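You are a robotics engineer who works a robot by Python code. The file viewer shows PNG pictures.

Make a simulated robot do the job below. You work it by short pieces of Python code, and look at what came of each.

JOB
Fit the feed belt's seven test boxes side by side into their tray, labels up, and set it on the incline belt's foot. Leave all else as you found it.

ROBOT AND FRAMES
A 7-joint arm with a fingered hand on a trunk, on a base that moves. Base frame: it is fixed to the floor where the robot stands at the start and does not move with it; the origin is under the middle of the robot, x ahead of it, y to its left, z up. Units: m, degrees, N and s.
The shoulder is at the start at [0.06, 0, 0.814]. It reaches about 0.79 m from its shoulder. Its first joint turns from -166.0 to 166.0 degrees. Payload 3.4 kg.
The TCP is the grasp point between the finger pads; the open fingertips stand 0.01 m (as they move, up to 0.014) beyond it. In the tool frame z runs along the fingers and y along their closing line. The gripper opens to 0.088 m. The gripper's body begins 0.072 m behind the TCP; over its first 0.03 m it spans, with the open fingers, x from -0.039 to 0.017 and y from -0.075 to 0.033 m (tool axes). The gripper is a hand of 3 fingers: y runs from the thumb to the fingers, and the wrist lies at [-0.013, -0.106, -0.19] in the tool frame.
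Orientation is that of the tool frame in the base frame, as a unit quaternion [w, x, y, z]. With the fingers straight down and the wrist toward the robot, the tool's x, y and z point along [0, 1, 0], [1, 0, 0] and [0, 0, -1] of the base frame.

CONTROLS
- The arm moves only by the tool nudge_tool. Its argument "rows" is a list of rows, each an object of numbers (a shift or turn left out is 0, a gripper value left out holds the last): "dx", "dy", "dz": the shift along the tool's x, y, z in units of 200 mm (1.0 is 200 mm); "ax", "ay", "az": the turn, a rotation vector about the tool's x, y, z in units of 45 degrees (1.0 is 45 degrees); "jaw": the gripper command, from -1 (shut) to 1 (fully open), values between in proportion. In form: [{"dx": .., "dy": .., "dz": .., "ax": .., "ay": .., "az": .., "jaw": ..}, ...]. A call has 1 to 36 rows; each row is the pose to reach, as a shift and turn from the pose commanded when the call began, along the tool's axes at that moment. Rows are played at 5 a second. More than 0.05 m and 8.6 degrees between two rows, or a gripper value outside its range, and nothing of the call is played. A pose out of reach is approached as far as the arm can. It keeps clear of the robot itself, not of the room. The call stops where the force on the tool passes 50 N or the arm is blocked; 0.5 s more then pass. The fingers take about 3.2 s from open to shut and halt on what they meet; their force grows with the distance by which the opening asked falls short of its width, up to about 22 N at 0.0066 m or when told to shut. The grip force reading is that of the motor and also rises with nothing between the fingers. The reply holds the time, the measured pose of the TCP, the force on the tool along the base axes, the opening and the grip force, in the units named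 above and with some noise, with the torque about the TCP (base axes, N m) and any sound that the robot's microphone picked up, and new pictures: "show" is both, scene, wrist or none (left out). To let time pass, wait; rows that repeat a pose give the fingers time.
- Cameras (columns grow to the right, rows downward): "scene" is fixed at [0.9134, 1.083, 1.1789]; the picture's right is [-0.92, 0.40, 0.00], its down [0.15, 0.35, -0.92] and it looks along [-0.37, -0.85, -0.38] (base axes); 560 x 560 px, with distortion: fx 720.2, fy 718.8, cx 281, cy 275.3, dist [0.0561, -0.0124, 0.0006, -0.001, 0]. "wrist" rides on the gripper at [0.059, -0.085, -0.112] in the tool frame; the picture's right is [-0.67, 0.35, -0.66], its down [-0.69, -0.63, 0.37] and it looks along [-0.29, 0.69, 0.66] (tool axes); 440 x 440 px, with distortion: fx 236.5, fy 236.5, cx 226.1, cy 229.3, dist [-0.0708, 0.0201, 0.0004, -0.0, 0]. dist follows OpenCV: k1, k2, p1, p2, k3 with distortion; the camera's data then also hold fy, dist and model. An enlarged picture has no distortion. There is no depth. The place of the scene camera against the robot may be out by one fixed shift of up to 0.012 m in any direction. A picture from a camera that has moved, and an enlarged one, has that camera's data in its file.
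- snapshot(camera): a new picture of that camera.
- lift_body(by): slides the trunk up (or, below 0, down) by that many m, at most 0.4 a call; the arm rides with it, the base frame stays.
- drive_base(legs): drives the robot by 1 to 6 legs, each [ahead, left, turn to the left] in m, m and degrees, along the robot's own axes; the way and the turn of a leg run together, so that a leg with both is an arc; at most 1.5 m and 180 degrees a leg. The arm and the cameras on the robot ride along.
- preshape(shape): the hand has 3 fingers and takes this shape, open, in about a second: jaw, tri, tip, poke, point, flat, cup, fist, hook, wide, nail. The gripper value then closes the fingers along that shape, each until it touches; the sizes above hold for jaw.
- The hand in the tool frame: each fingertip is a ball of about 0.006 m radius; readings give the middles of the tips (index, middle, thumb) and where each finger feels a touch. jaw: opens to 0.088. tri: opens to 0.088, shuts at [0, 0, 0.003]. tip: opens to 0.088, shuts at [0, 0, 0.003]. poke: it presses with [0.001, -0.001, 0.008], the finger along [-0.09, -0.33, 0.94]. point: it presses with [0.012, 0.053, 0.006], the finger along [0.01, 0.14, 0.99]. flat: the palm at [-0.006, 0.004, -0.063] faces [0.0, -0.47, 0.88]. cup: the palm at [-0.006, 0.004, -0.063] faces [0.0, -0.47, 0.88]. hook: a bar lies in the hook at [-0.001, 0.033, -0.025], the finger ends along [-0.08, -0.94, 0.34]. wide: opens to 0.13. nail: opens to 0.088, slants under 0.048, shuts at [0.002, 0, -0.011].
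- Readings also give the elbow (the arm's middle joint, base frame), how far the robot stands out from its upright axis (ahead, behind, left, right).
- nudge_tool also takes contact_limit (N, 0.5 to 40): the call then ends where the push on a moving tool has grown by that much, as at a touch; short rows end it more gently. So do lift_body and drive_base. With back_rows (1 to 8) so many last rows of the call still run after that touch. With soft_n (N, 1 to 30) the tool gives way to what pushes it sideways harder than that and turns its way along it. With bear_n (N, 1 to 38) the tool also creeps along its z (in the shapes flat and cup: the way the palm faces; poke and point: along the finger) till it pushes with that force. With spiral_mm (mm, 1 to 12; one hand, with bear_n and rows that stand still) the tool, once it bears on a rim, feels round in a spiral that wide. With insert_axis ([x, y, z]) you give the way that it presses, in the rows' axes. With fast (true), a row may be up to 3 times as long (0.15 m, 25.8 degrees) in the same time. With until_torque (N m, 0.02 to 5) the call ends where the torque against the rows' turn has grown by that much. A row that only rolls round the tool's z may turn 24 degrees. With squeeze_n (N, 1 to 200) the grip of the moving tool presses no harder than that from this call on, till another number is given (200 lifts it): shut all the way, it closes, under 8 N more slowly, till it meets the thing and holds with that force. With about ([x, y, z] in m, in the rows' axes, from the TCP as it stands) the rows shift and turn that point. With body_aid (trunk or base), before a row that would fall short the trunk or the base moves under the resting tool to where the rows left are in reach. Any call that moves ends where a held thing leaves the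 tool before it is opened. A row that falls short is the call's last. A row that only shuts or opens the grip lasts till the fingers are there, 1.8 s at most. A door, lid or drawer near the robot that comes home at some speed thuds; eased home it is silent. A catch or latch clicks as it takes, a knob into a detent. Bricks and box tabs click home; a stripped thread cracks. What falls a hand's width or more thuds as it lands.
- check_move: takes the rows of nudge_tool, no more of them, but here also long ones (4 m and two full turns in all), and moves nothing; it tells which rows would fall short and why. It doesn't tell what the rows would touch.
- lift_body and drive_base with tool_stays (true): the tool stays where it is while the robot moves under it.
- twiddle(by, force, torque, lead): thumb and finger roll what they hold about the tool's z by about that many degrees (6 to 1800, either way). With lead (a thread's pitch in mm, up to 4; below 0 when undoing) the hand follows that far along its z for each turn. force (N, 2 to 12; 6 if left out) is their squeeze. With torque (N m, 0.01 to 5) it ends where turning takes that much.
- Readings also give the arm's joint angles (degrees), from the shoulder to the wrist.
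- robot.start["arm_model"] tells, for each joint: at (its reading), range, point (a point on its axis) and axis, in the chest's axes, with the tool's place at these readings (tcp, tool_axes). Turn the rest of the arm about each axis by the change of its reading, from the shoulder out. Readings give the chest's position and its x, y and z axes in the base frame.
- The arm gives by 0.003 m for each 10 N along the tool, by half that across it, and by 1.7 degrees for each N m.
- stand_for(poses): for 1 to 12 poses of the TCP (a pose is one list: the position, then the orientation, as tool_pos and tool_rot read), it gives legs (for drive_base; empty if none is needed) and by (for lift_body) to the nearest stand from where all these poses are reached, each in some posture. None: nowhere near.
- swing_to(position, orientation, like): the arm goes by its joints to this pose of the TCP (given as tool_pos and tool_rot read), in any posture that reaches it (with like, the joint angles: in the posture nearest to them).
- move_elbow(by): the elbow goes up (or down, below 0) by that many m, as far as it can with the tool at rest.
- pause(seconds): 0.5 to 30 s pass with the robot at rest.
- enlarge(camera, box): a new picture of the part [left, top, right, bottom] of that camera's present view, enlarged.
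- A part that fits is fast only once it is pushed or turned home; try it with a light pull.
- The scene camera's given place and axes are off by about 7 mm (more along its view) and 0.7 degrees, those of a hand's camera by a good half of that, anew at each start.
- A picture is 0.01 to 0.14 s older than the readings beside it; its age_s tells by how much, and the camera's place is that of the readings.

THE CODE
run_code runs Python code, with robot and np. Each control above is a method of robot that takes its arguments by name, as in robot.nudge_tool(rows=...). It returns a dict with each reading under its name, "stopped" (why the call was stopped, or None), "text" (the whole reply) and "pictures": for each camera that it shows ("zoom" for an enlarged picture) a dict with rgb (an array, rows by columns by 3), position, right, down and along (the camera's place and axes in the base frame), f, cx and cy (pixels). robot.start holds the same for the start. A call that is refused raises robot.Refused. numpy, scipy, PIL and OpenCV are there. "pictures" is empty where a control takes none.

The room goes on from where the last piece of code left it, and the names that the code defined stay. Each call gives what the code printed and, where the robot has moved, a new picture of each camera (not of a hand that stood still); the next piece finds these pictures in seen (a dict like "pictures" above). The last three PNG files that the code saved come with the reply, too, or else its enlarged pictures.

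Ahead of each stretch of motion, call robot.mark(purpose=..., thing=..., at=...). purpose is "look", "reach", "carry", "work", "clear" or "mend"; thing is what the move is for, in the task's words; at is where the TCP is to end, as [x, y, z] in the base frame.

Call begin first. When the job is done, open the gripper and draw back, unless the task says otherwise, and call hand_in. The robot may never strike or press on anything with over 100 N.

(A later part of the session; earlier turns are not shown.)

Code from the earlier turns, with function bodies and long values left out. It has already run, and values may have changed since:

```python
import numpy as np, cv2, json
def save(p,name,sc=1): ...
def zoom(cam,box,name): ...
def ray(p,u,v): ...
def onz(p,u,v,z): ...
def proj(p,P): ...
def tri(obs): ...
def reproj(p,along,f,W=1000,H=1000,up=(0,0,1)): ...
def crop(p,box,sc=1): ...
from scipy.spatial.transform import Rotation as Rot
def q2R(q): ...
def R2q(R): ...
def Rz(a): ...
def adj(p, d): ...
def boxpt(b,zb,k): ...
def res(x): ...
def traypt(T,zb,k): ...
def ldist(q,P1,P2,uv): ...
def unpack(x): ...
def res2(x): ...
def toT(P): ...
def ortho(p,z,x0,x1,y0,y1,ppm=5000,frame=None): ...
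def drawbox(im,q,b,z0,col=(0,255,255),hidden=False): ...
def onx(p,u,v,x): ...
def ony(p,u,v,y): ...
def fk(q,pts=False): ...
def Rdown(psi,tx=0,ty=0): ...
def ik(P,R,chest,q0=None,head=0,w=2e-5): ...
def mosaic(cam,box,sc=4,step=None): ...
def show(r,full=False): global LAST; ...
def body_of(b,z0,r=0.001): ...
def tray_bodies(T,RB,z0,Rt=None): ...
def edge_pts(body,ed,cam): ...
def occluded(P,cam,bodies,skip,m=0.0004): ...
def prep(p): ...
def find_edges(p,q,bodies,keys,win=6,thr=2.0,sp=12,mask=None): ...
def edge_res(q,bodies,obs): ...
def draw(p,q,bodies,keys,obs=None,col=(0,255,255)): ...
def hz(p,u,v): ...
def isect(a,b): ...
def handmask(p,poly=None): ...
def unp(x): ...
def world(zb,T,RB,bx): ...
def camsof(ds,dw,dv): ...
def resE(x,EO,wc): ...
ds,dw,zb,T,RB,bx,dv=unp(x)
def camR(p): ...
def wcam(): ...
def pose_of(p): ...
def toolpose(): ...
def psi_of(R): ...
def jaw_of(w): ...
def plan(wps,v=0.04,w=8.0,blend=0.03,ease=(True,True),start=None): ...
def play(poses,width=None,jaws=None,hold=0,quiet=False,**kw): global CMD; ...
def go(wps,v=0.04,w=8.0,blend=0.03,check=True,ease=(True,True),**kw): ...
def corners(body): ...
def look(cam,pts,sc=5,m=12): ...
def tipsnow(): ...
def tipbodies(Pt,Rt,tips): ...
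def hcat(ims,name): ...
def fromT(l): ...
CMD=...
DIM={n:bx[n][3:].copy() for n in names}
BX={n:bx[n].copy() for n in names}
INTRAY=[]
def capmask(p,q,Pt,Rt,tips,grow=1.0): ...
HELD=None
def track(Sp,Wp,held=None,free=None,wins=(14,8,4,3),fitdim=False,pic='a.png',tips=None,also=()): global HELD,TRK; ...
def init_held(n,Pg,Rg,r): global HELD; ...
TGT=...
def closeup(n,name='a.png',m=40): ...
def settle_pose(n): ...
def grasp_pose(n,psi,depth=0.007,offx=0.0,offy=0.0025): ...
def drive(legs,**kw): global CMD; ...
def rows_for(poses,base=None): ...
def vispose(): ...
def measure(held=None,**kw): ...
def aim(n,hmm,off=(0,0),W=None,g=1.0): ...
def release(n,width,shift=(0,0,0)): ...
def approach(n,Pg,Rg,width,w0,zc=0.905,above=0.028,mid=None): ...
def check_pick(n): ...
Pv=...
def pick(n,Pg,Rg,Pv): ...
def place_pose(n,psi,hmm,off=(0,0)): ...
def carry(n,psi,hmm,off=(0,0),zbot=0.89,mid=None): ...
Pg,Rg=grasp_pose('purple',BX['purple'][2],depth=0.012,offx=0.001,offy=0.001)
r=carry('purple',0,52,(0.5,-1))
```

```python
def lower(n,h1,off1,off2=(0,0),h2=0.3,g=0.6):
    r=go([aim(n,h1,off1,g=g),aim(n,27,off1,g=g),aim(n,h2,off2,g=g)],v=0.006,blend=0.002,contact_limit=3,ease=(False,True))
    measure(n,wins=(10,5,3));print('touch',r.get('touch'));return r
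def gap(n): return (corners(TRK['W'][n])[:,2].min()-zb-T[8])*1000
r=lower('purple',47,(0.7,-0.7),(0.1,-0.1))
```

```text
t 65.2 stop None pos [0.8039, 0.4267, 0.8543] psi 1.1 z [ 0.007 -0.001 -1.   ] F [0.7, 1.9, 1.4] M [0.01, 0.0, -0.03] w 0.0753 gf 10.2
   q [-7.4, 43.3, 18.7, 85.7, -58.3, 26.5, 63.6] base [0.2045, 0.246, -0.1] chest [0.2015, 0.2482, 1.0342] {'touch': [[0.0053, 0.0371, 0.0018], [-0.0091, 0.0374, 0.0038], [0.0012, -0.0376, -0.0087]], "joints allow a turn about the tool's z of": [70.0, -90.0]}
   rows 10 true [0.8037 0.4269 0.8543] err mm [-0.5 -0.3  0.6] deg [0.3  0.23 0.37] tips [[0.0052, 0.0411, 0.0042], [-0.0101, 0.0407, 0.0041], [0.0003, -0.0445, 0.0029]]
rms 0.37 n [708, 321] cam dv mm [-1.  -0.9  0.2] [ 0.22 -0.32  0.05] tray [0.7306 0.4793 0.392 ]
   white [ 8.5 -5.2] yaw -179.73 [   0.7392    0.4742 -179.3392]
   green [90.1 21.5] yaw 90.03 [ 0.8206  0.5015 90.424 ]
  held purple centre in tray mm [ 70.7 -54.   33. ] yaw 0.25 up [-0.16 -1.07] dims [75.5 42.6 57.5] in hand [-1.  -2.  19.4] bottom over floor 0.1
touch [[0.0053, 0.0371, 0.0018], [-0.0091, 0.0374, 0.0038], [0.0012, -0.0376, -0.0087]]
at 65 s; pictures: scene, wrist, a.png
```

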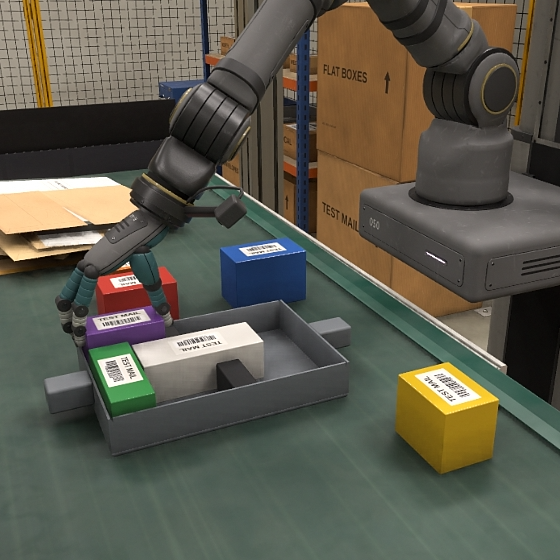

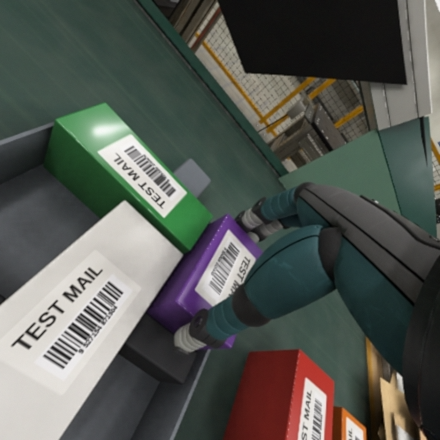

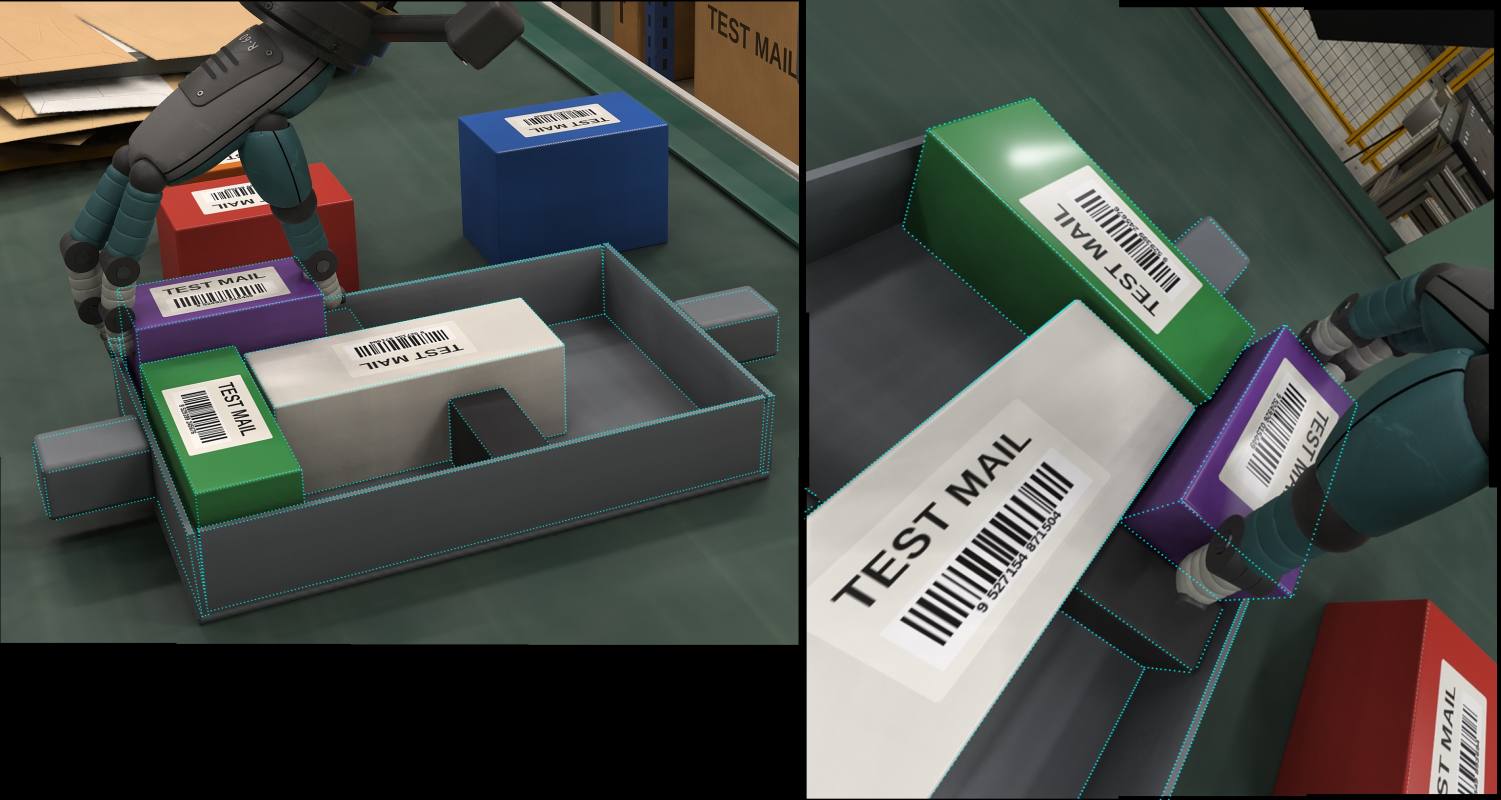

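```python
r=release('purple',0.088,(0,0.0007,0))
if r['grip_width']>0.082 and not r['stopped']:
    Pg,Rg=grasp_pose('orange',BX['orange'][2],depth=0.008,offx=0.001,offy=0.002)
    r=approach('orange',Pg,Rg,0.080,0.088,zc=0.895,above=0.026)
    Pv,Rv=check_pick('orange')
```

```text
t 67.1 stop None pos [0.8037, 0.4277, 0.8546] psi 1.1 z [ 0.006 -0.003 -1.   ] F [-0.3, -0.5, -0.5] M [-0.01, 0.0, -0.01] w 0.0814 gf 0.0
   q [-7.5, 43.4, 18.6, 85.6, -58.4, 26.5, 63.7] base [0.2045, 0.246, -0.1] chest [0.2014, 0.2481, 1.0342] {"joints allow a turn about the tool's z of": [70.0, -90.0]}
   rows 2 true [0.8052 0.4275 0.8547] err mm [ 1.  -0.4  1.1] deg [0.21 0.13 0.35] tips [[0.0048, 0.0485, 0.0019], [-0.0106, 0.0505, 0.0045], [0.0005, -0.0502, 0.0007]]
touch None
at 67 s; pictures: scene, wrist, 475_zoom.png
```

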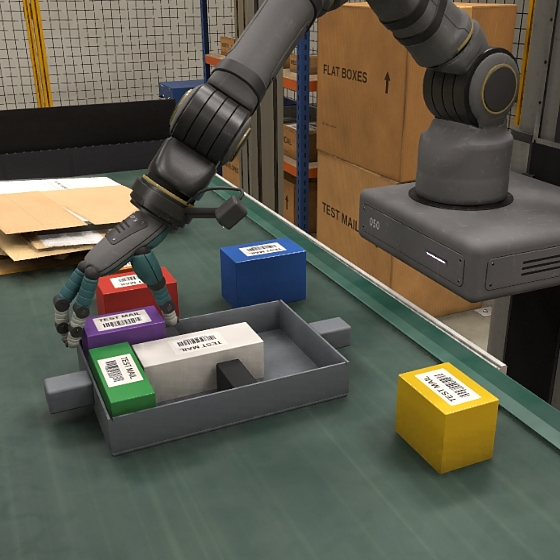

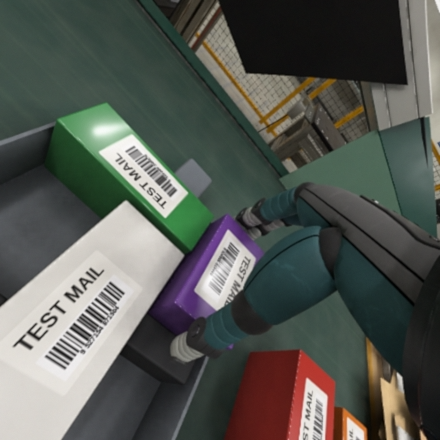

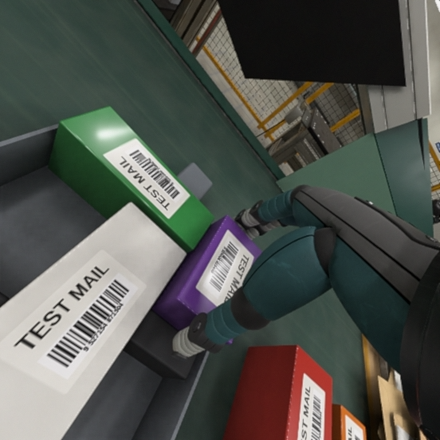

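```python
Pg,Rg=grasp_pose('orange',BX['orange'][2],depth=0.008,offx=0.001,offy=0.002)
r=approach('orange',Pg,Rg,0.088,0.088,zc=0.895,above=0.026)
Pv,Rv=check_pick('orange')
```

```text
t 69.7 stop None pos [0.7636, 0.2423, 0.8721] psi 0.6 z [ 0.003  0.    -1.   ] F [0.1, -0.3, -0.2] M [0.01, -0.01, -0.01] w 0.0814 gf 0.0
   q [26.6, 29.6, 28.0, 107.1, -47.3, 12.5, 36.5] base [0.2045, 0.246, -0.1] chest [0.2013, 0.2477, 1.0343] {"joints allow a turn about the tool's z of": [130.0, -120.0]}
   rows 9 true [0.7636 0.2411 0.872 ] err mm [-0.9 -0.4 -0.3] deg [ 0.05 -0.17  0.6 ] tips [[0.0048, 0.0485, 0.0019], [-0.0106, 0.0505, 0.0045], [0.0005, -0.0502, 0.0007]]
rms 0.33 n [805, 95] cam dv mm [-0.8  0.7  0.1] [-0.06 -0.06  0.04] tray [0.7306 0.4794 0.4334]
   white [ 8.5 -5.2] yaw -179.93 [   0.7392    0.4742 -179.4988]
   green [90.1 21.2] yaw 89.99 [ 0.8206  0.5012 90.4264]
   purple [ 70.3 -54.2] yaw 0.72 [0.8013 0.4257 1.1518]
   orange [  30.1 -239.3] yaw 0.01 [0.7625 0.2403 0.4419]
vis-cmd mm [-1.6  0.3 -0.2] psi 0.9112067628714443 box in tool [-1.4 -0.6 45.5]
at 72 s; pictures: scene, wrist, a.png
```

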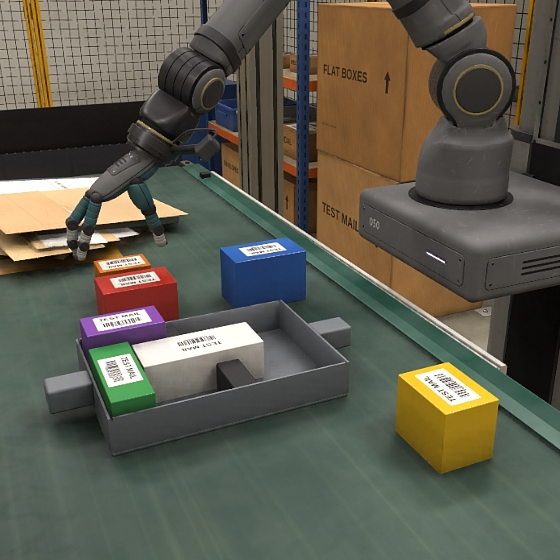

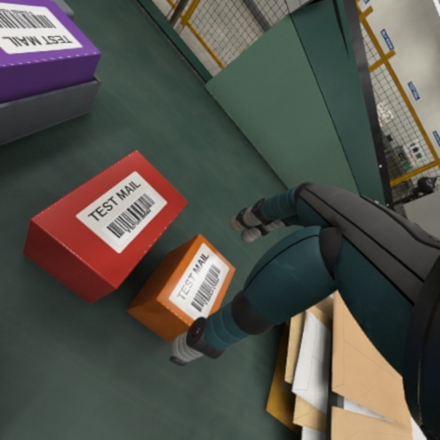

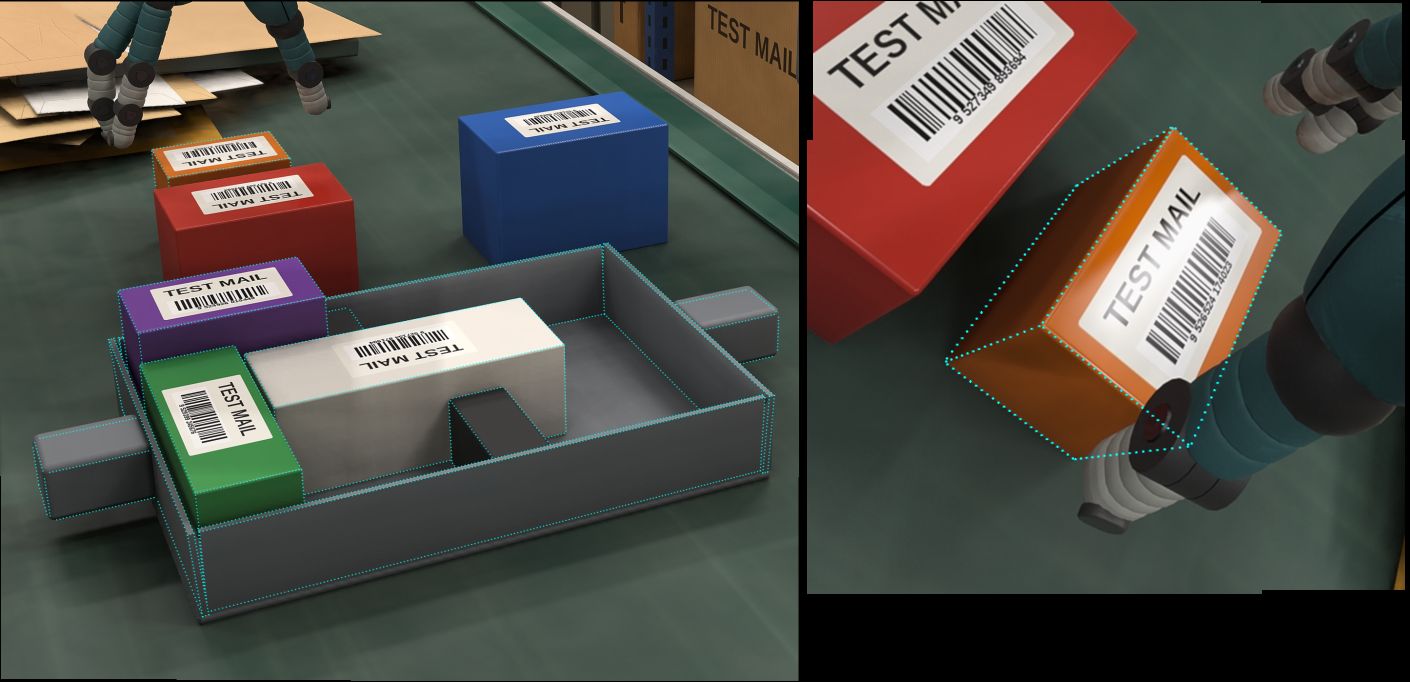

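```python
Pg,Rg=grasp_pose('orange',BX['orange'][2]-0.4,depth=0.008,offx=0.001,offy=0.002)
pick('orange',Pg,Rg,Pv)
r=carry('orange',0,48,(-0.5,-0.5),zbot=0.88)
W=measure('orange')
```

```text
t 74.8 stop None pos [0.7646, 0.2408, 0.8454] psi 0.0 z [ 0.001 -0.001 -1.   ] F [-0.3, 1.1, 0.2] M [0.01, -0.04, -0.01] w 0.0814 gf 0.0
   q [18.9, 32.1, 19.1, 106.9, -51.0, 8.1, 42.4] base [0.2045, 0.246, -0.1] chest [0.2013, 0.2477, 1.0343] {"joints allow a turn about the tool's z of": [130.0, -120.0]}
   rows 4 true [0.7654 0.2401 0.8456] err mm [-0.  -1.1 -0.8] deg [-0.05 -0.11  0.23] tips [[0.0048, 0.0485, 0.0019], [-0.0106, 0.0505, 0.0045], [0.0005, -0.0502, 0.0007]]
t 77.0 stop None pos [0.7651, 0.2406, 0.8452] psi 0.0 z [ 0.001 -0.001 -1.   ] F [-0.1, -0.6, -0.6] M [0.0, 0.0, 0.03] w 0.0587 gf 10.2
   q [18.9, 32.1, 19.0, 106.8, -51.0, 8.1, 42.4] base [0.2045, 0.246, -0.1] chest [0.2014, 0.2477, 1.0343] {'mean force': [0.12, 0.15, 0.13], 'touch': [[0.0051, 0.0312, 0.0038], [-0.0104, 0.0296, 0.0032], [-0.0001, -0.0313, 0.0028]], "joints allow a turn about the tool's z of": [130.0, -120.0]}
   rows 1 true [0.7657 0.2401 0.8455] err mm [ 0.3 -1.1 -0.9] deg [-0.05 -0.13  0.23] tips [[0.0051, 0.0347, 0.0043], [-0.0101, 0.0343, 0.0028], [-0.0013, -0.0349, 0.0027]]
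touch [[0.0051, 0.0312, 0.0038], [-0.0104, 0.0296, 0.0032], [-0.0001, -0.0313, 0.0028]]
t 79.4 stop None pos [0.711, 0.4286, 0.8971] psi 0.0 z [ 0.001 -0.001 -1.   ] F [0.2, -0.4, -0.3] M [0.0, 0.0, -0.05] w 0.0569 gf 10.0
   q [-2.6, 23.2, 27.1, 110.1, -64.0, 27.7, 77.4] base [0.2045, 0.246, -0.1] chest [0.2013, 0.2481, 1.0341] {'touch': [[0.0043, 0.0292, 0.0038], [-0.0103, 0.0303, 0.0025], [0.0006, -0.0307, 0.0027]], "joints allow a turn about the tool's z of": [120.0, -150.0]}
   rows 10 true [0.7108 0.4292 0.8975] err mm [ 0.1  2.  -0.4] deg [ 0.05 -0.05  0.33] tips [[0.0051, 0.0347, 0.0043], [-0.0101, 0.0343, 0.0028], [-0.0013, -0.0349, 0.0027]]
rms 0.40 n [838, 559] cam dv mm [-0.1 -0.9  0.6] [-0.05  0.16 -0.15] tray [0.7306 0.4793 0.4274]
   white [ 8.7 -4.7] yaw -180.16 [   0.7394    0.4747 -179.7278]
   green [90.1 21.6] yaw 89.98 [ 0.8206  0.5015 90.4086]
   purple [ 70.3 -53.8] yaw 0.80 [0.8013 0.426  1.2285]
  held orange centre in tray mm [-22.3 -51.4  76.9] yaw -0.80 up [ 0.31 -0.37] dims [61.6 42.6 49.5] in hand [-1.5 -2.1 18.7] bottom over floor 48.3
at 79 s; pictures: scene, wrist, a.png
```

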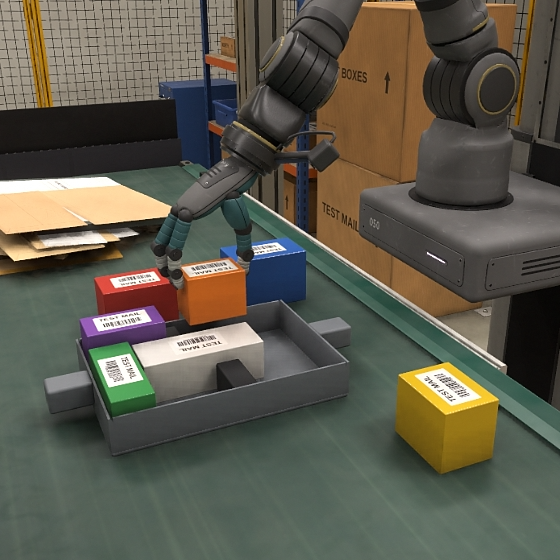

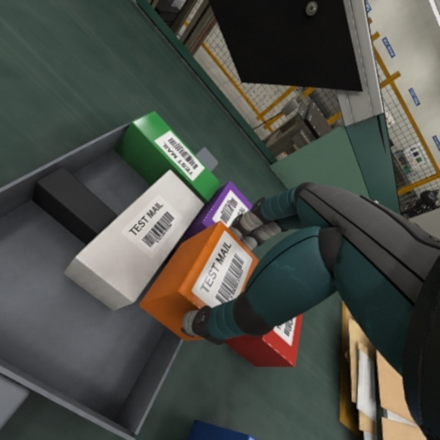

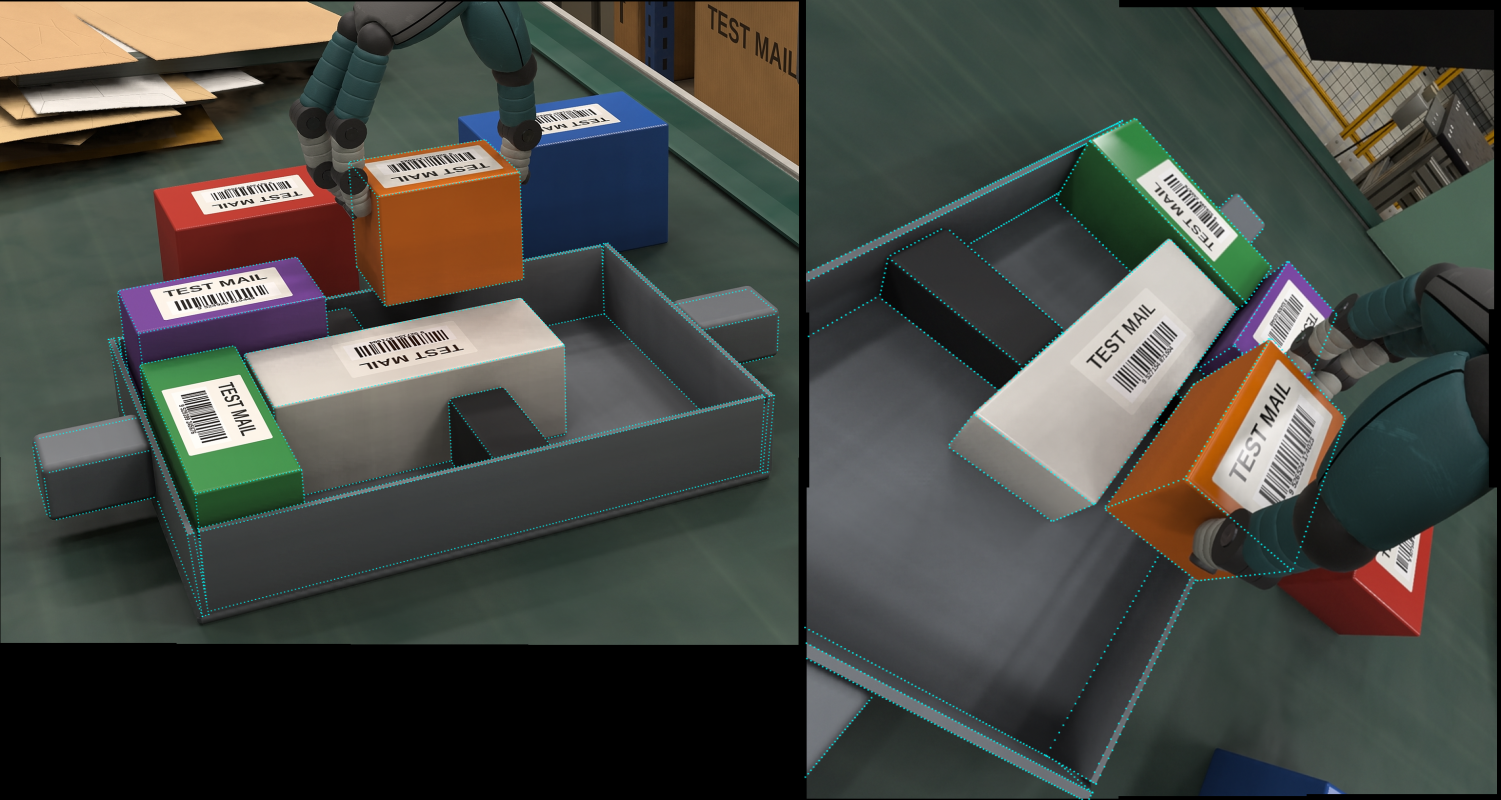

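```python
r=lower('orange',43,(-1.0,0.0),(0.2,0.4))
```

```text
t 82.1 stop None pos [0.7134, 0.4258, 0.8508] psi 0.6 z [ 0.001 -0.004 -1.   ] F [-1.0, 0.7, 0.6] M [0.01, 0.0, -0.01] w 0.0571 gf 10.1
   q [-8.3, 29.2, 20.0, 110.7, -77.5, 23.5, 91.1] base [0.2045, 0.246, -0.1] chest [0.2013, 0.2481, 1.0341] {'touch': [[0.0048, 0.0304, 0.0038], [-0.0095, 0.0292, 0.0028], [0.0006, -0.0312, 0.0034]], "joints allow a turn about the tool's z of": [120.0, -20.0]}
   rows 10 true [0.7129 0.4282 0.8505] err mm [-0.3  1.6  0.8] deg [0.1  0.07 0.29] tips [[0.0051, 0.0347, 0.0043], [-0.0101, 0.0343, 0.0028], [0.0005, -0.0351, 0.003]]
rms 0.39 n [744, 523] cam dv mm [ 0.  -1.2  0.8] [ 0.04  0.16 -0.12] tray [0.7306 0.4792 0.4003]
   white [ 8.7 -4.7] yaw -180.15 [   0.7393    0.4746 -179.7541]
   green [90.2 21.8] yaw 90.01 [ 0.8206  0.5016 90.4091]
   purple [ 70.3 -53.7] yaw 0.68 [0.8013 0.426  1.079 ]
  held orange centre in tray mm [-19.9 -52.6  30. ] yaw -0.33 up [ 0.26 -0.27] dims [61.6 42.6 49.5] in hand [-1.6 -1.9 18.7] bottom over floor 1.4
touch [[0.0048, 0.0304, 0.0038], [-0.0095, 0.0292, 0.0028], [0.0006, -0.0312, 0.0034]]
at 82 s; pictures: scene, wrist, a.png
```

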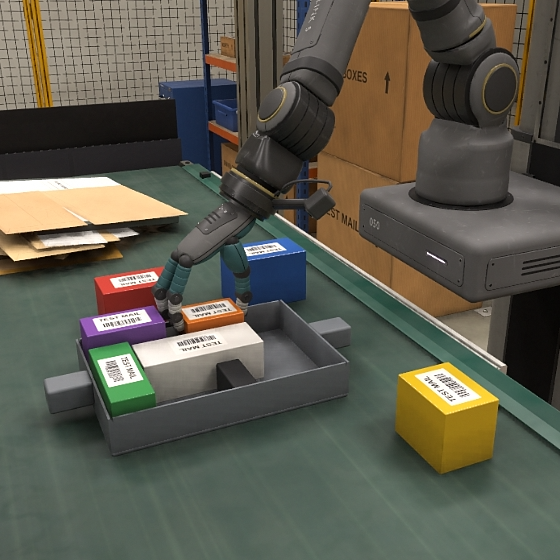

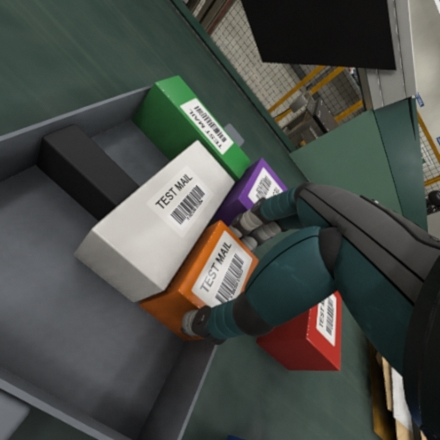

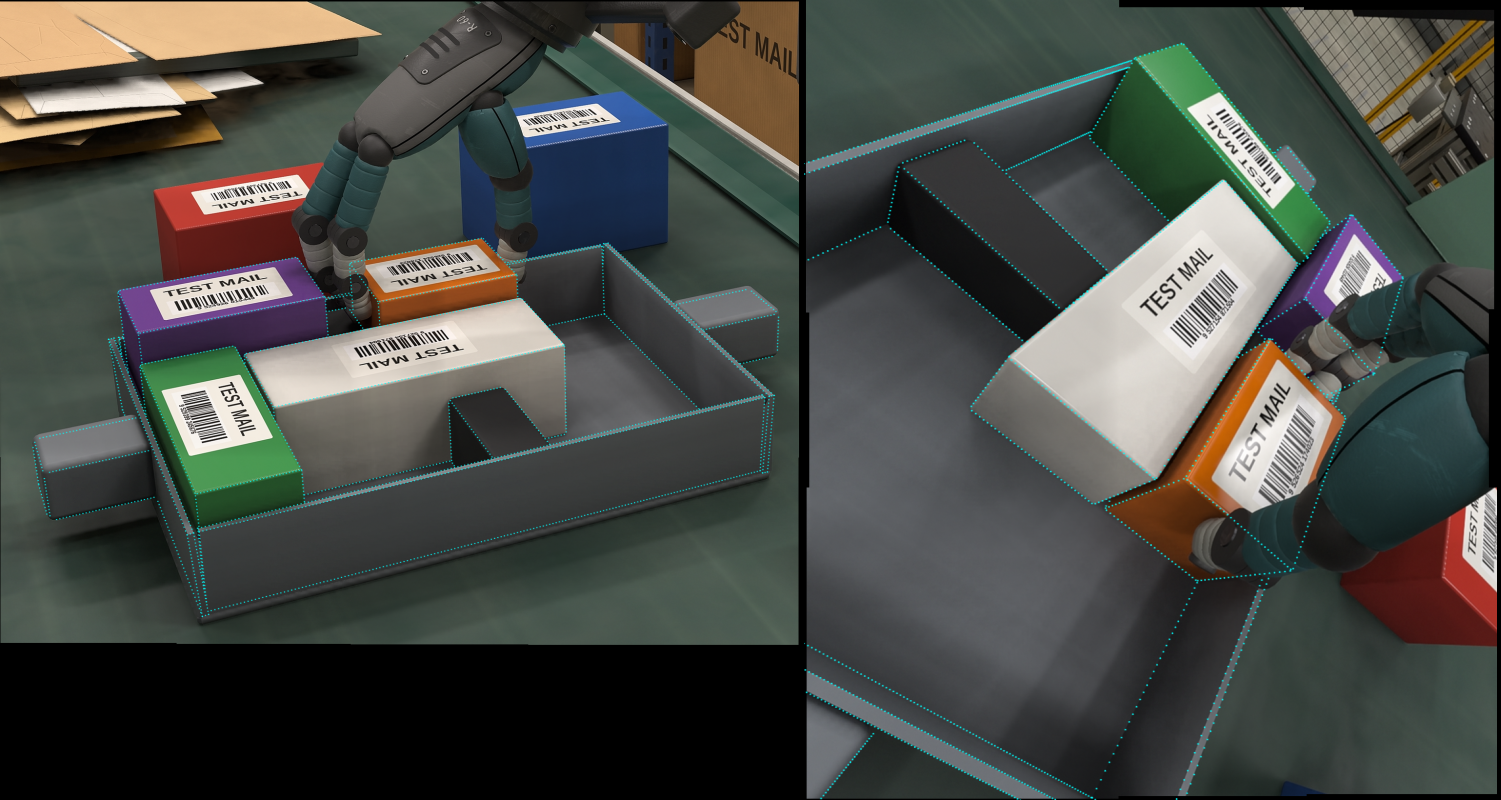

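```python
r=release('orange',0.067,(0,0,-0.001))
if r['grasp_force']<2 and not r['stopped']:
    Pg,Rg=grasp_pose('yellow',BX['yellow'][2]-0.3,depth=0.0075,offx=0.001,offy=0.002)
    r=approach('yellow',Pg,Rg,0.072,0.067,zc=0.905,above=0.026)
    Pv,Rv=check_pick('yellow')
```

```text
t 83.3 stop None pos [0.7124, 0.426, 0.8495] psi 0.6 z [ 0.004 -0.001 -1.   ] F [-2.2, 0.2, 1.2] M [0.0, -0.08, -0.01] w 0.0663 gf 0.1
   q [-8.5, 29.3, 19.8, 110.7, -78.1, 23.3, 91.7] base [0.2045, 0.246, -0.1] chest [0.201, 0.2481, 1.0341] {'touch': [None, [-0.0083, 0.0533, -0.0137], None], "joints allow a turn about the tool's z of": [120.0, -20.0]}
   rows 2 true [0.7123 0.4274 0.85  ] err mm [-0.9  0.8  1.3] deg [0.1  0.03 0.26] tips [[0.0049, 0.0376, 0.0033], [-0.0086, 0.0382, 0.0039], [0.0014, -0.0416, 0.0017]]
touch [None, [-0.0083, 0.0533, -0.0137], None]
t 86.1 stop None pos [0.5834, 0.6609, 0.8789] psi 0.6 z [ 0.004 -0.004 -1.   ] F [-0.3, -0.4, 0.9] M [-0.03, 0.0, -0.01] w 0.0724 gf 0.0
   q [-38.3, 40.4, 31.6, 89.5, -68.7, 56.4, 101.7] base [0.2045, 0.246, -0.1] chest [0.2013, 0.2484, 1.0329] {"joints allow a turn about the tool's z of": [60.0, -150.0]}
   rows 11 true [0.5838 0.6604 0.8821] err mm [2.1 1.7 1.2] deg [-0.2  -0.17  0.58] tips [[0.0051, 0.0414, 0.0042], [-0.0089, 0.0417, 0.0035], [0.0009, -0.0429, 0.0021]]
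rms 0.30 n [983, 99] cam dv mm [-1.3 -1.7 -0.9] [-0.06  0.03  0.2 ] tray [0.7306 0.4794 0.4565]
   white [ 8.6 -5.3] yaw -179.84 [   0.7393    0.4741 -179.3798]
   green [90.1 21.1] yaw 89.98 [ 0.8206  0.5012 90.4325]
   purple [ 70.9 -54. ] yaw 0.69 [0.802  0.4259 1.1514]
   orange [-19.9 -54. ] yaw 0.58 [0.7112 0.4252 1.0323]
   yellow [-149.6  179.4] yaw 0.26 [0.5796 0.6576 0.7212]
vis-cmd mm [1.  0.2 0.3] psi 1.0295920299577719 box in tool [-1.  -3.2 50.6]
at 86 s; pictures: scene, wrist, a.png
```

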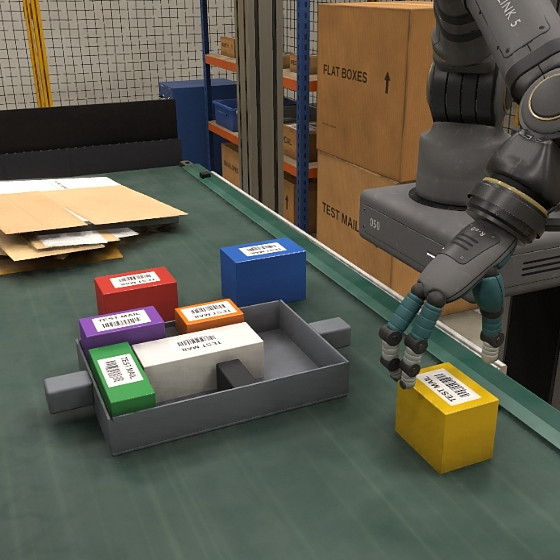

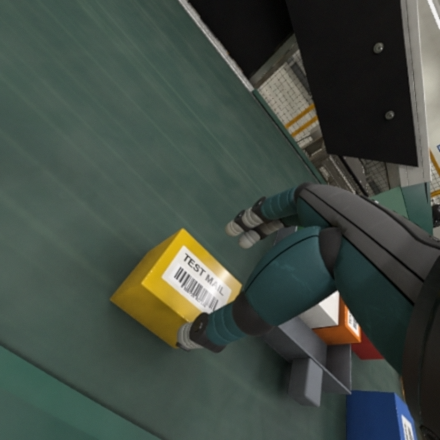

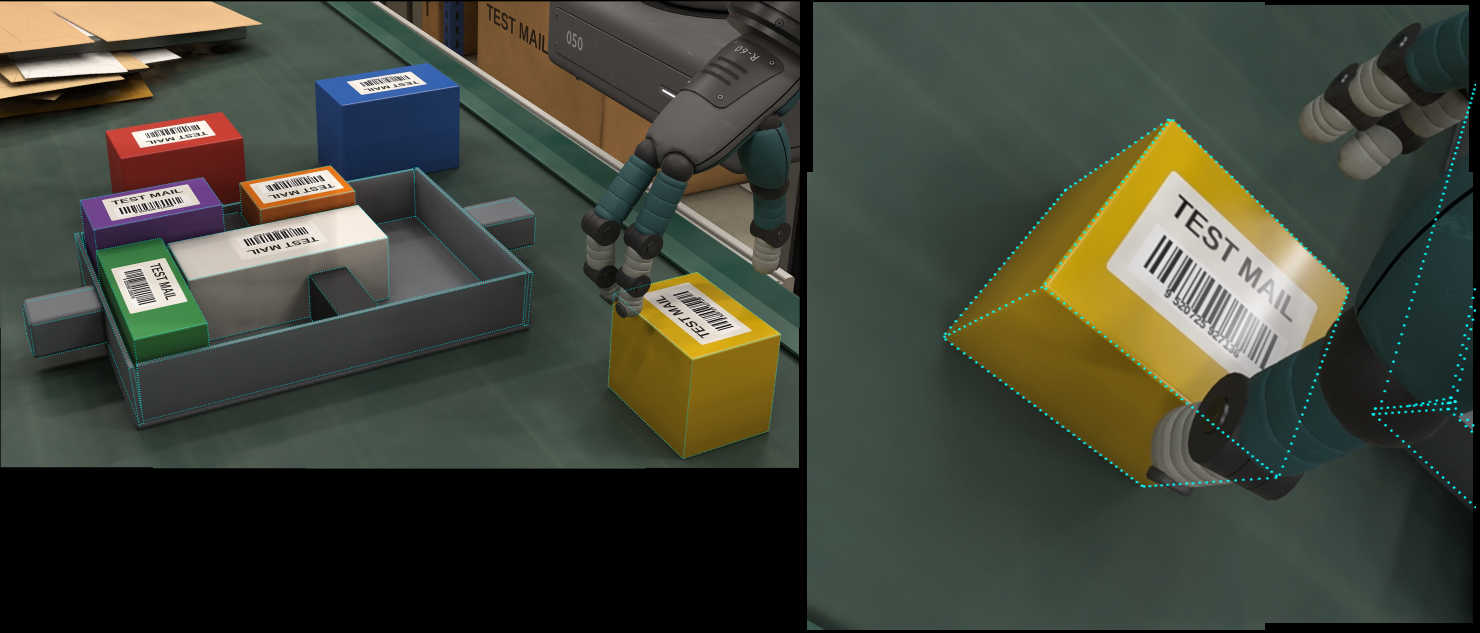

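```python
Pg,Rg=grasp_pose('yellow',BX['yellow'][2]-0.4,depth=0.008,offx=0.001,offy=0.0015)
pick('yellow',Pg,Rg,Pv)
r=carry('yellow',90,52,(0.6,0.3),zbot=0.878)
W=measure('yellow')
```

```text
t 87.5 stop None pos [0.5816, 0.658, 0.854] psi 0.6 z [ 0.001 -0.004 -1.   ] F [-0.4, -0.4, 0.1] M [-0.03, 0.03, 0.01] w 0.0724 gf 0.1
   q [-39.5, 42.5, 29.8, 90.9, -71.2, 54.2, 105.5] base [0.2045, 0.246, -0.1] chest [0.2014, 0.2484, 1.0329] {"joints allow a turn about the tool's z of": [70.0, -160.0]}
   rows 4 true [0.581  0.6574 0.8548] err mm [ 0.5 -1.1  0.7] deg [-0.07 -0.04  0.63] tips [[0.0051, 0.0414, 0.0042], [-0.0089, 0.0417, 0.0035], [0.0009, -0.0429, 0.0021]]
t 89.2 stop None pos [0.5817, 0.6579, 0.8538] psi 0.6 z [ 0.001 -0.004 -1.   ] F [0.7, 1.1, 0.0] M [-0.01, -0.04, -0.03] w 0.0475 gf 9.9
   q [-39.5, 42.5, 29.7, 91.0, -71.2, 54.2, 105.5] base [0.2045, 0.246, -0.1] chest [0.2014, 0.2484, 1.0329] {'mean force': [0.01, -0.11, 0.21], 'touch': [[0.0041, 0.0276, 0.003], [-0.0093, 0.026, 0.0032], [-0.0001, -0.0259, 0.0017]], "joints allow a turn about the tool's z of": [70.0, -160.0]}
   rows 1 true [0.5812 0.6573 0.8547] err mm [ 0.7 -1.2  0.6] deg [-0.07 -0.04  0.62] tips [[0.005, 0.0297, 0.003], [-0.0093, 0.0299, 0.0035], [-0.0001, -0.0304, 0.0024]]
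touch [[0.0041, 0.0276, 0.003], [-0.0093, 0.026, 0.0032], [-0.0001, -0.0259, 0.0017]]
t 92.9 stop None pos [0.7653, 0.5285, 0.9085] psi 90.5 z [-0.004  0.002 -1.   ] F [-0.8, -0.6, -0.8] M [-0.01, 0.01, -0.02] w 0.0471 gf 9.6
   q [6.8, 76.0, 76.8, 48.1, -40.3, 67.6, -57.0] base [0.2045, 0.246, -0.1] chest [0.2026, 0.2469, 1.0348] {'touch': [[0.0051, 0.0264, 0.0035], [-0.0091, 0.026, 0.003], [-0.0001, -0.0263, 0.0029]], "joints allow a turn about the tool's z of": [140.0, -10.0]}
   rows 16 true [0.7643 0.5294 0.9104] err mm [-0.5  1.7  0.5] deg [0.16 0.2  0.54] tips [[0.005, 0.0297, 0.003], [-0.0093, 0.0299, 0.0035], [-0.0004, -0.0299, 0.0024]]
rms 0.44 n [772, 516] cam dv mm [-1.6 -2.7 -0.4] [ 0.52  0.   -0.17] tray [0.7307 0.4793 0.4176]
   white [ 8.6 -5.3] yaw -179.78 [   0.7393    0.4741 -179.3641]
   green [90.  21.3] yaw 90.03 [ 0.8206  0.5013 90.4434]
   purple [ 71.3 -53.5] yaw -0.47 [ 0.8024  0.4263 -0.0558]
   orange [-20.  -54.4] yaw 0.00 [0.7111 0.4248 0.4194]
  held yellow centre in tray mm [31.1 47.7 84.1] yaw 89.41 up [ 0.38 -0.73] dims [52.6 67.6 57.5] in hand [ 2.8 -2.2 24.5] bottom over floor 51.2
at 93 s; pictures: scene, wrist, a.png
```

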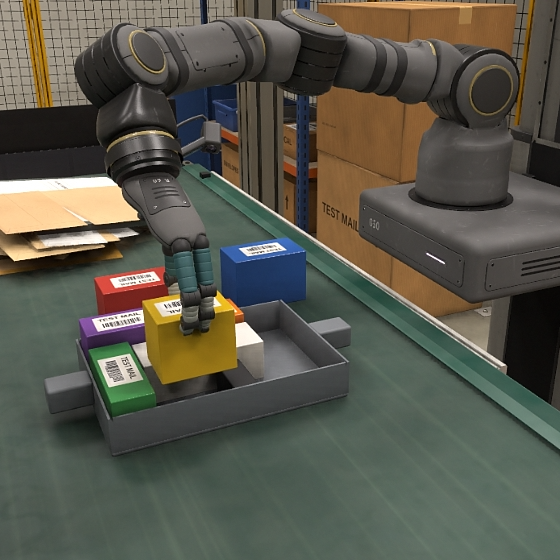

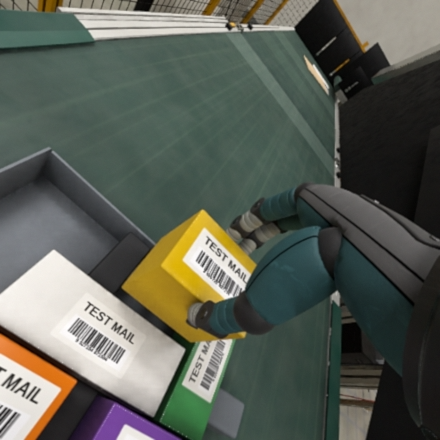

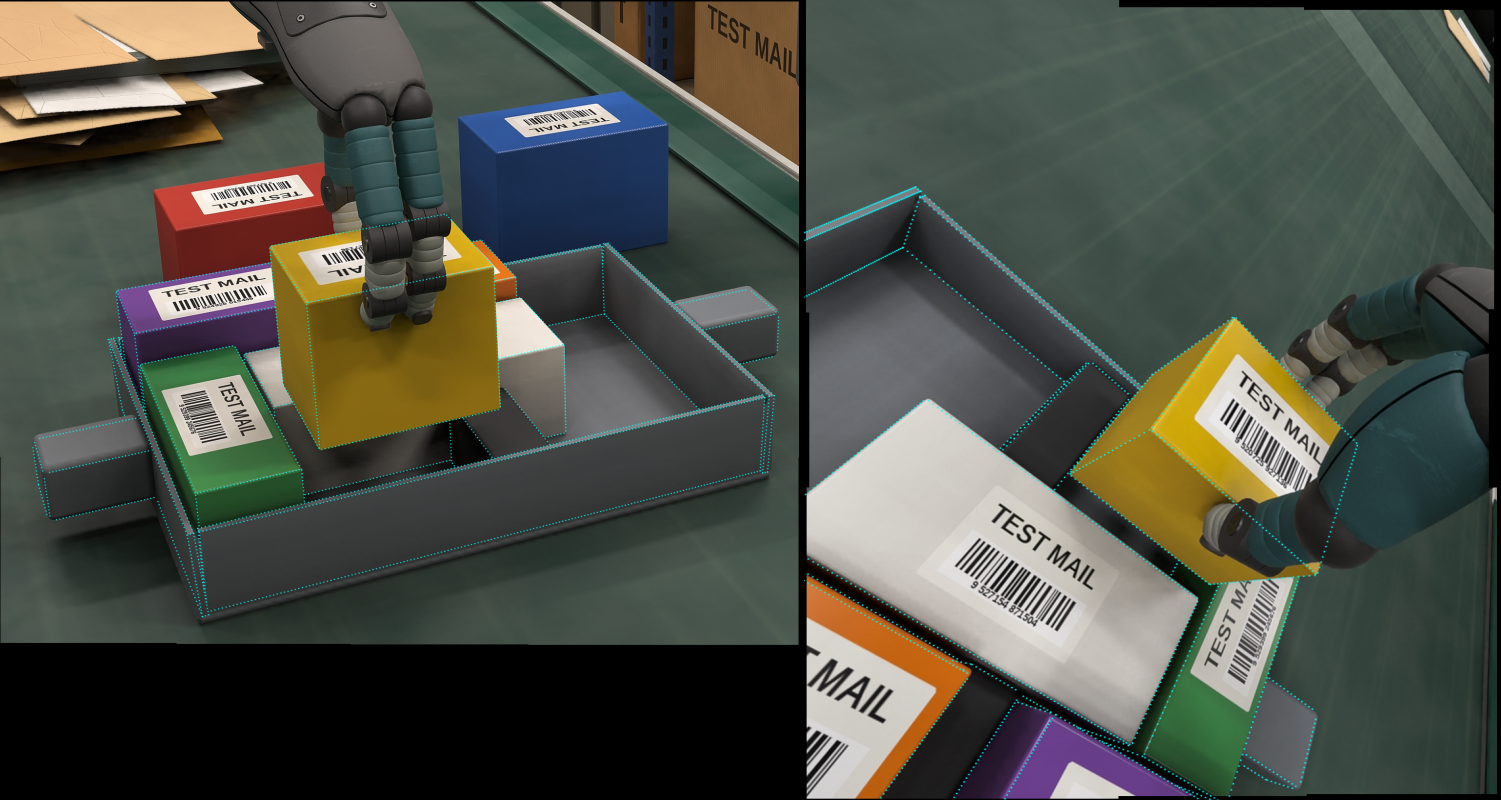

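```python
BX['white'][:3]=[0.7393,0.4746,-179.7];BX['orange'][:3]=[0.7111,0.4260,0.4];BX['green'][:3]=[0.8206,0.5016,90.4]
W=track(TRK['Sp'],TRK['Wp'],'yellow',free=[],wins=(18,12,8,4),pic=None)
W=track(TRK['Sp'],TRK['Wp'],'yellow',wins=(18,12,8,4,3));closeup('yellow','b.png')
```

```text
rms 0.49 n [790, 526] cam dv mm [-1.5 -2.2 -0.1] [ 0.36  0.03 -0.21] tray [0.7307 0.4793 0.4121]
  held yellow centre in tray mm [31.1 47.8 84.1] yaw 89.37 up [ 0.46 -0.69] dims [52.6 67.6 57.5] in hand [ 2.8 -2.2 24.5] bottom over floor 51.1
rms 0.41 n [769, 521] cam dv mm [-1.4 -2.3 -0.1] [ 0.37  0.05 -0.16] tray [0.7307 0.4793 0.4201]
   white [ 8.6 -4.8] yaw -180.07 [   0.7393    0.4745 -179.6535]
   green [90.  21.3] yaw 90.03 [ 0.8206  0.5013 90.4498]
   purple [ 71.3 -53.5] yaw -0.50 [ 0.8024  0.4263 -0.0779]
   orange [-19.8 -53.3] yaw 0.01 [0.7112 0.4259 0.4285]
  held yellow centre in tray mm [31.1 47.7 84.1] yaw 89.39 up [ 0.42 -0.65] dims [52.6 67.6 57.5] in hand [ 2.8 -2.2 24.5] bottom over floor 51.2
    (0, -1, -1) nv1 n12 0.5/0.2 | (0, -1, 1) nv2 n11 2.6/2.3 | (0, 1, 1) nv1 n5 -0.7/1.1 | (1, -1, 1) nv1 n10 -0.5/0.3 | (1, 1, -1) nv1 n27 -0.1/0.7 | (1, 1, 1) nv2 n6 0.5/0.3 | (2, -1, -1) nv1 n23 -0.3/0.2 | (2, 1, -1) nv2 n24 -2.6/1.8 | (2, 1, 1) nv1 n23 0.4/0.3
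    (0, 1, -1) nv1 n16 -0.5/0.2 | (0, 1, 1) nv2 n17 0.7/0.9 | (1, -1, -1) nv1 n22 0.2/0.2 | (1, -1, 1) nv2 n9 0.1/0.2 | (1, 1, 1) nv1 n6 -0.8/0.1 | (2, -1, -1) nv1 n10 -0.9/0.4 | (2, -1, 1) nv2 n9 -0.9/0.4 | (2, 1, 1) nv1 n12 0.4/0.2
at 93 s; pictures: a.png, b.png
```

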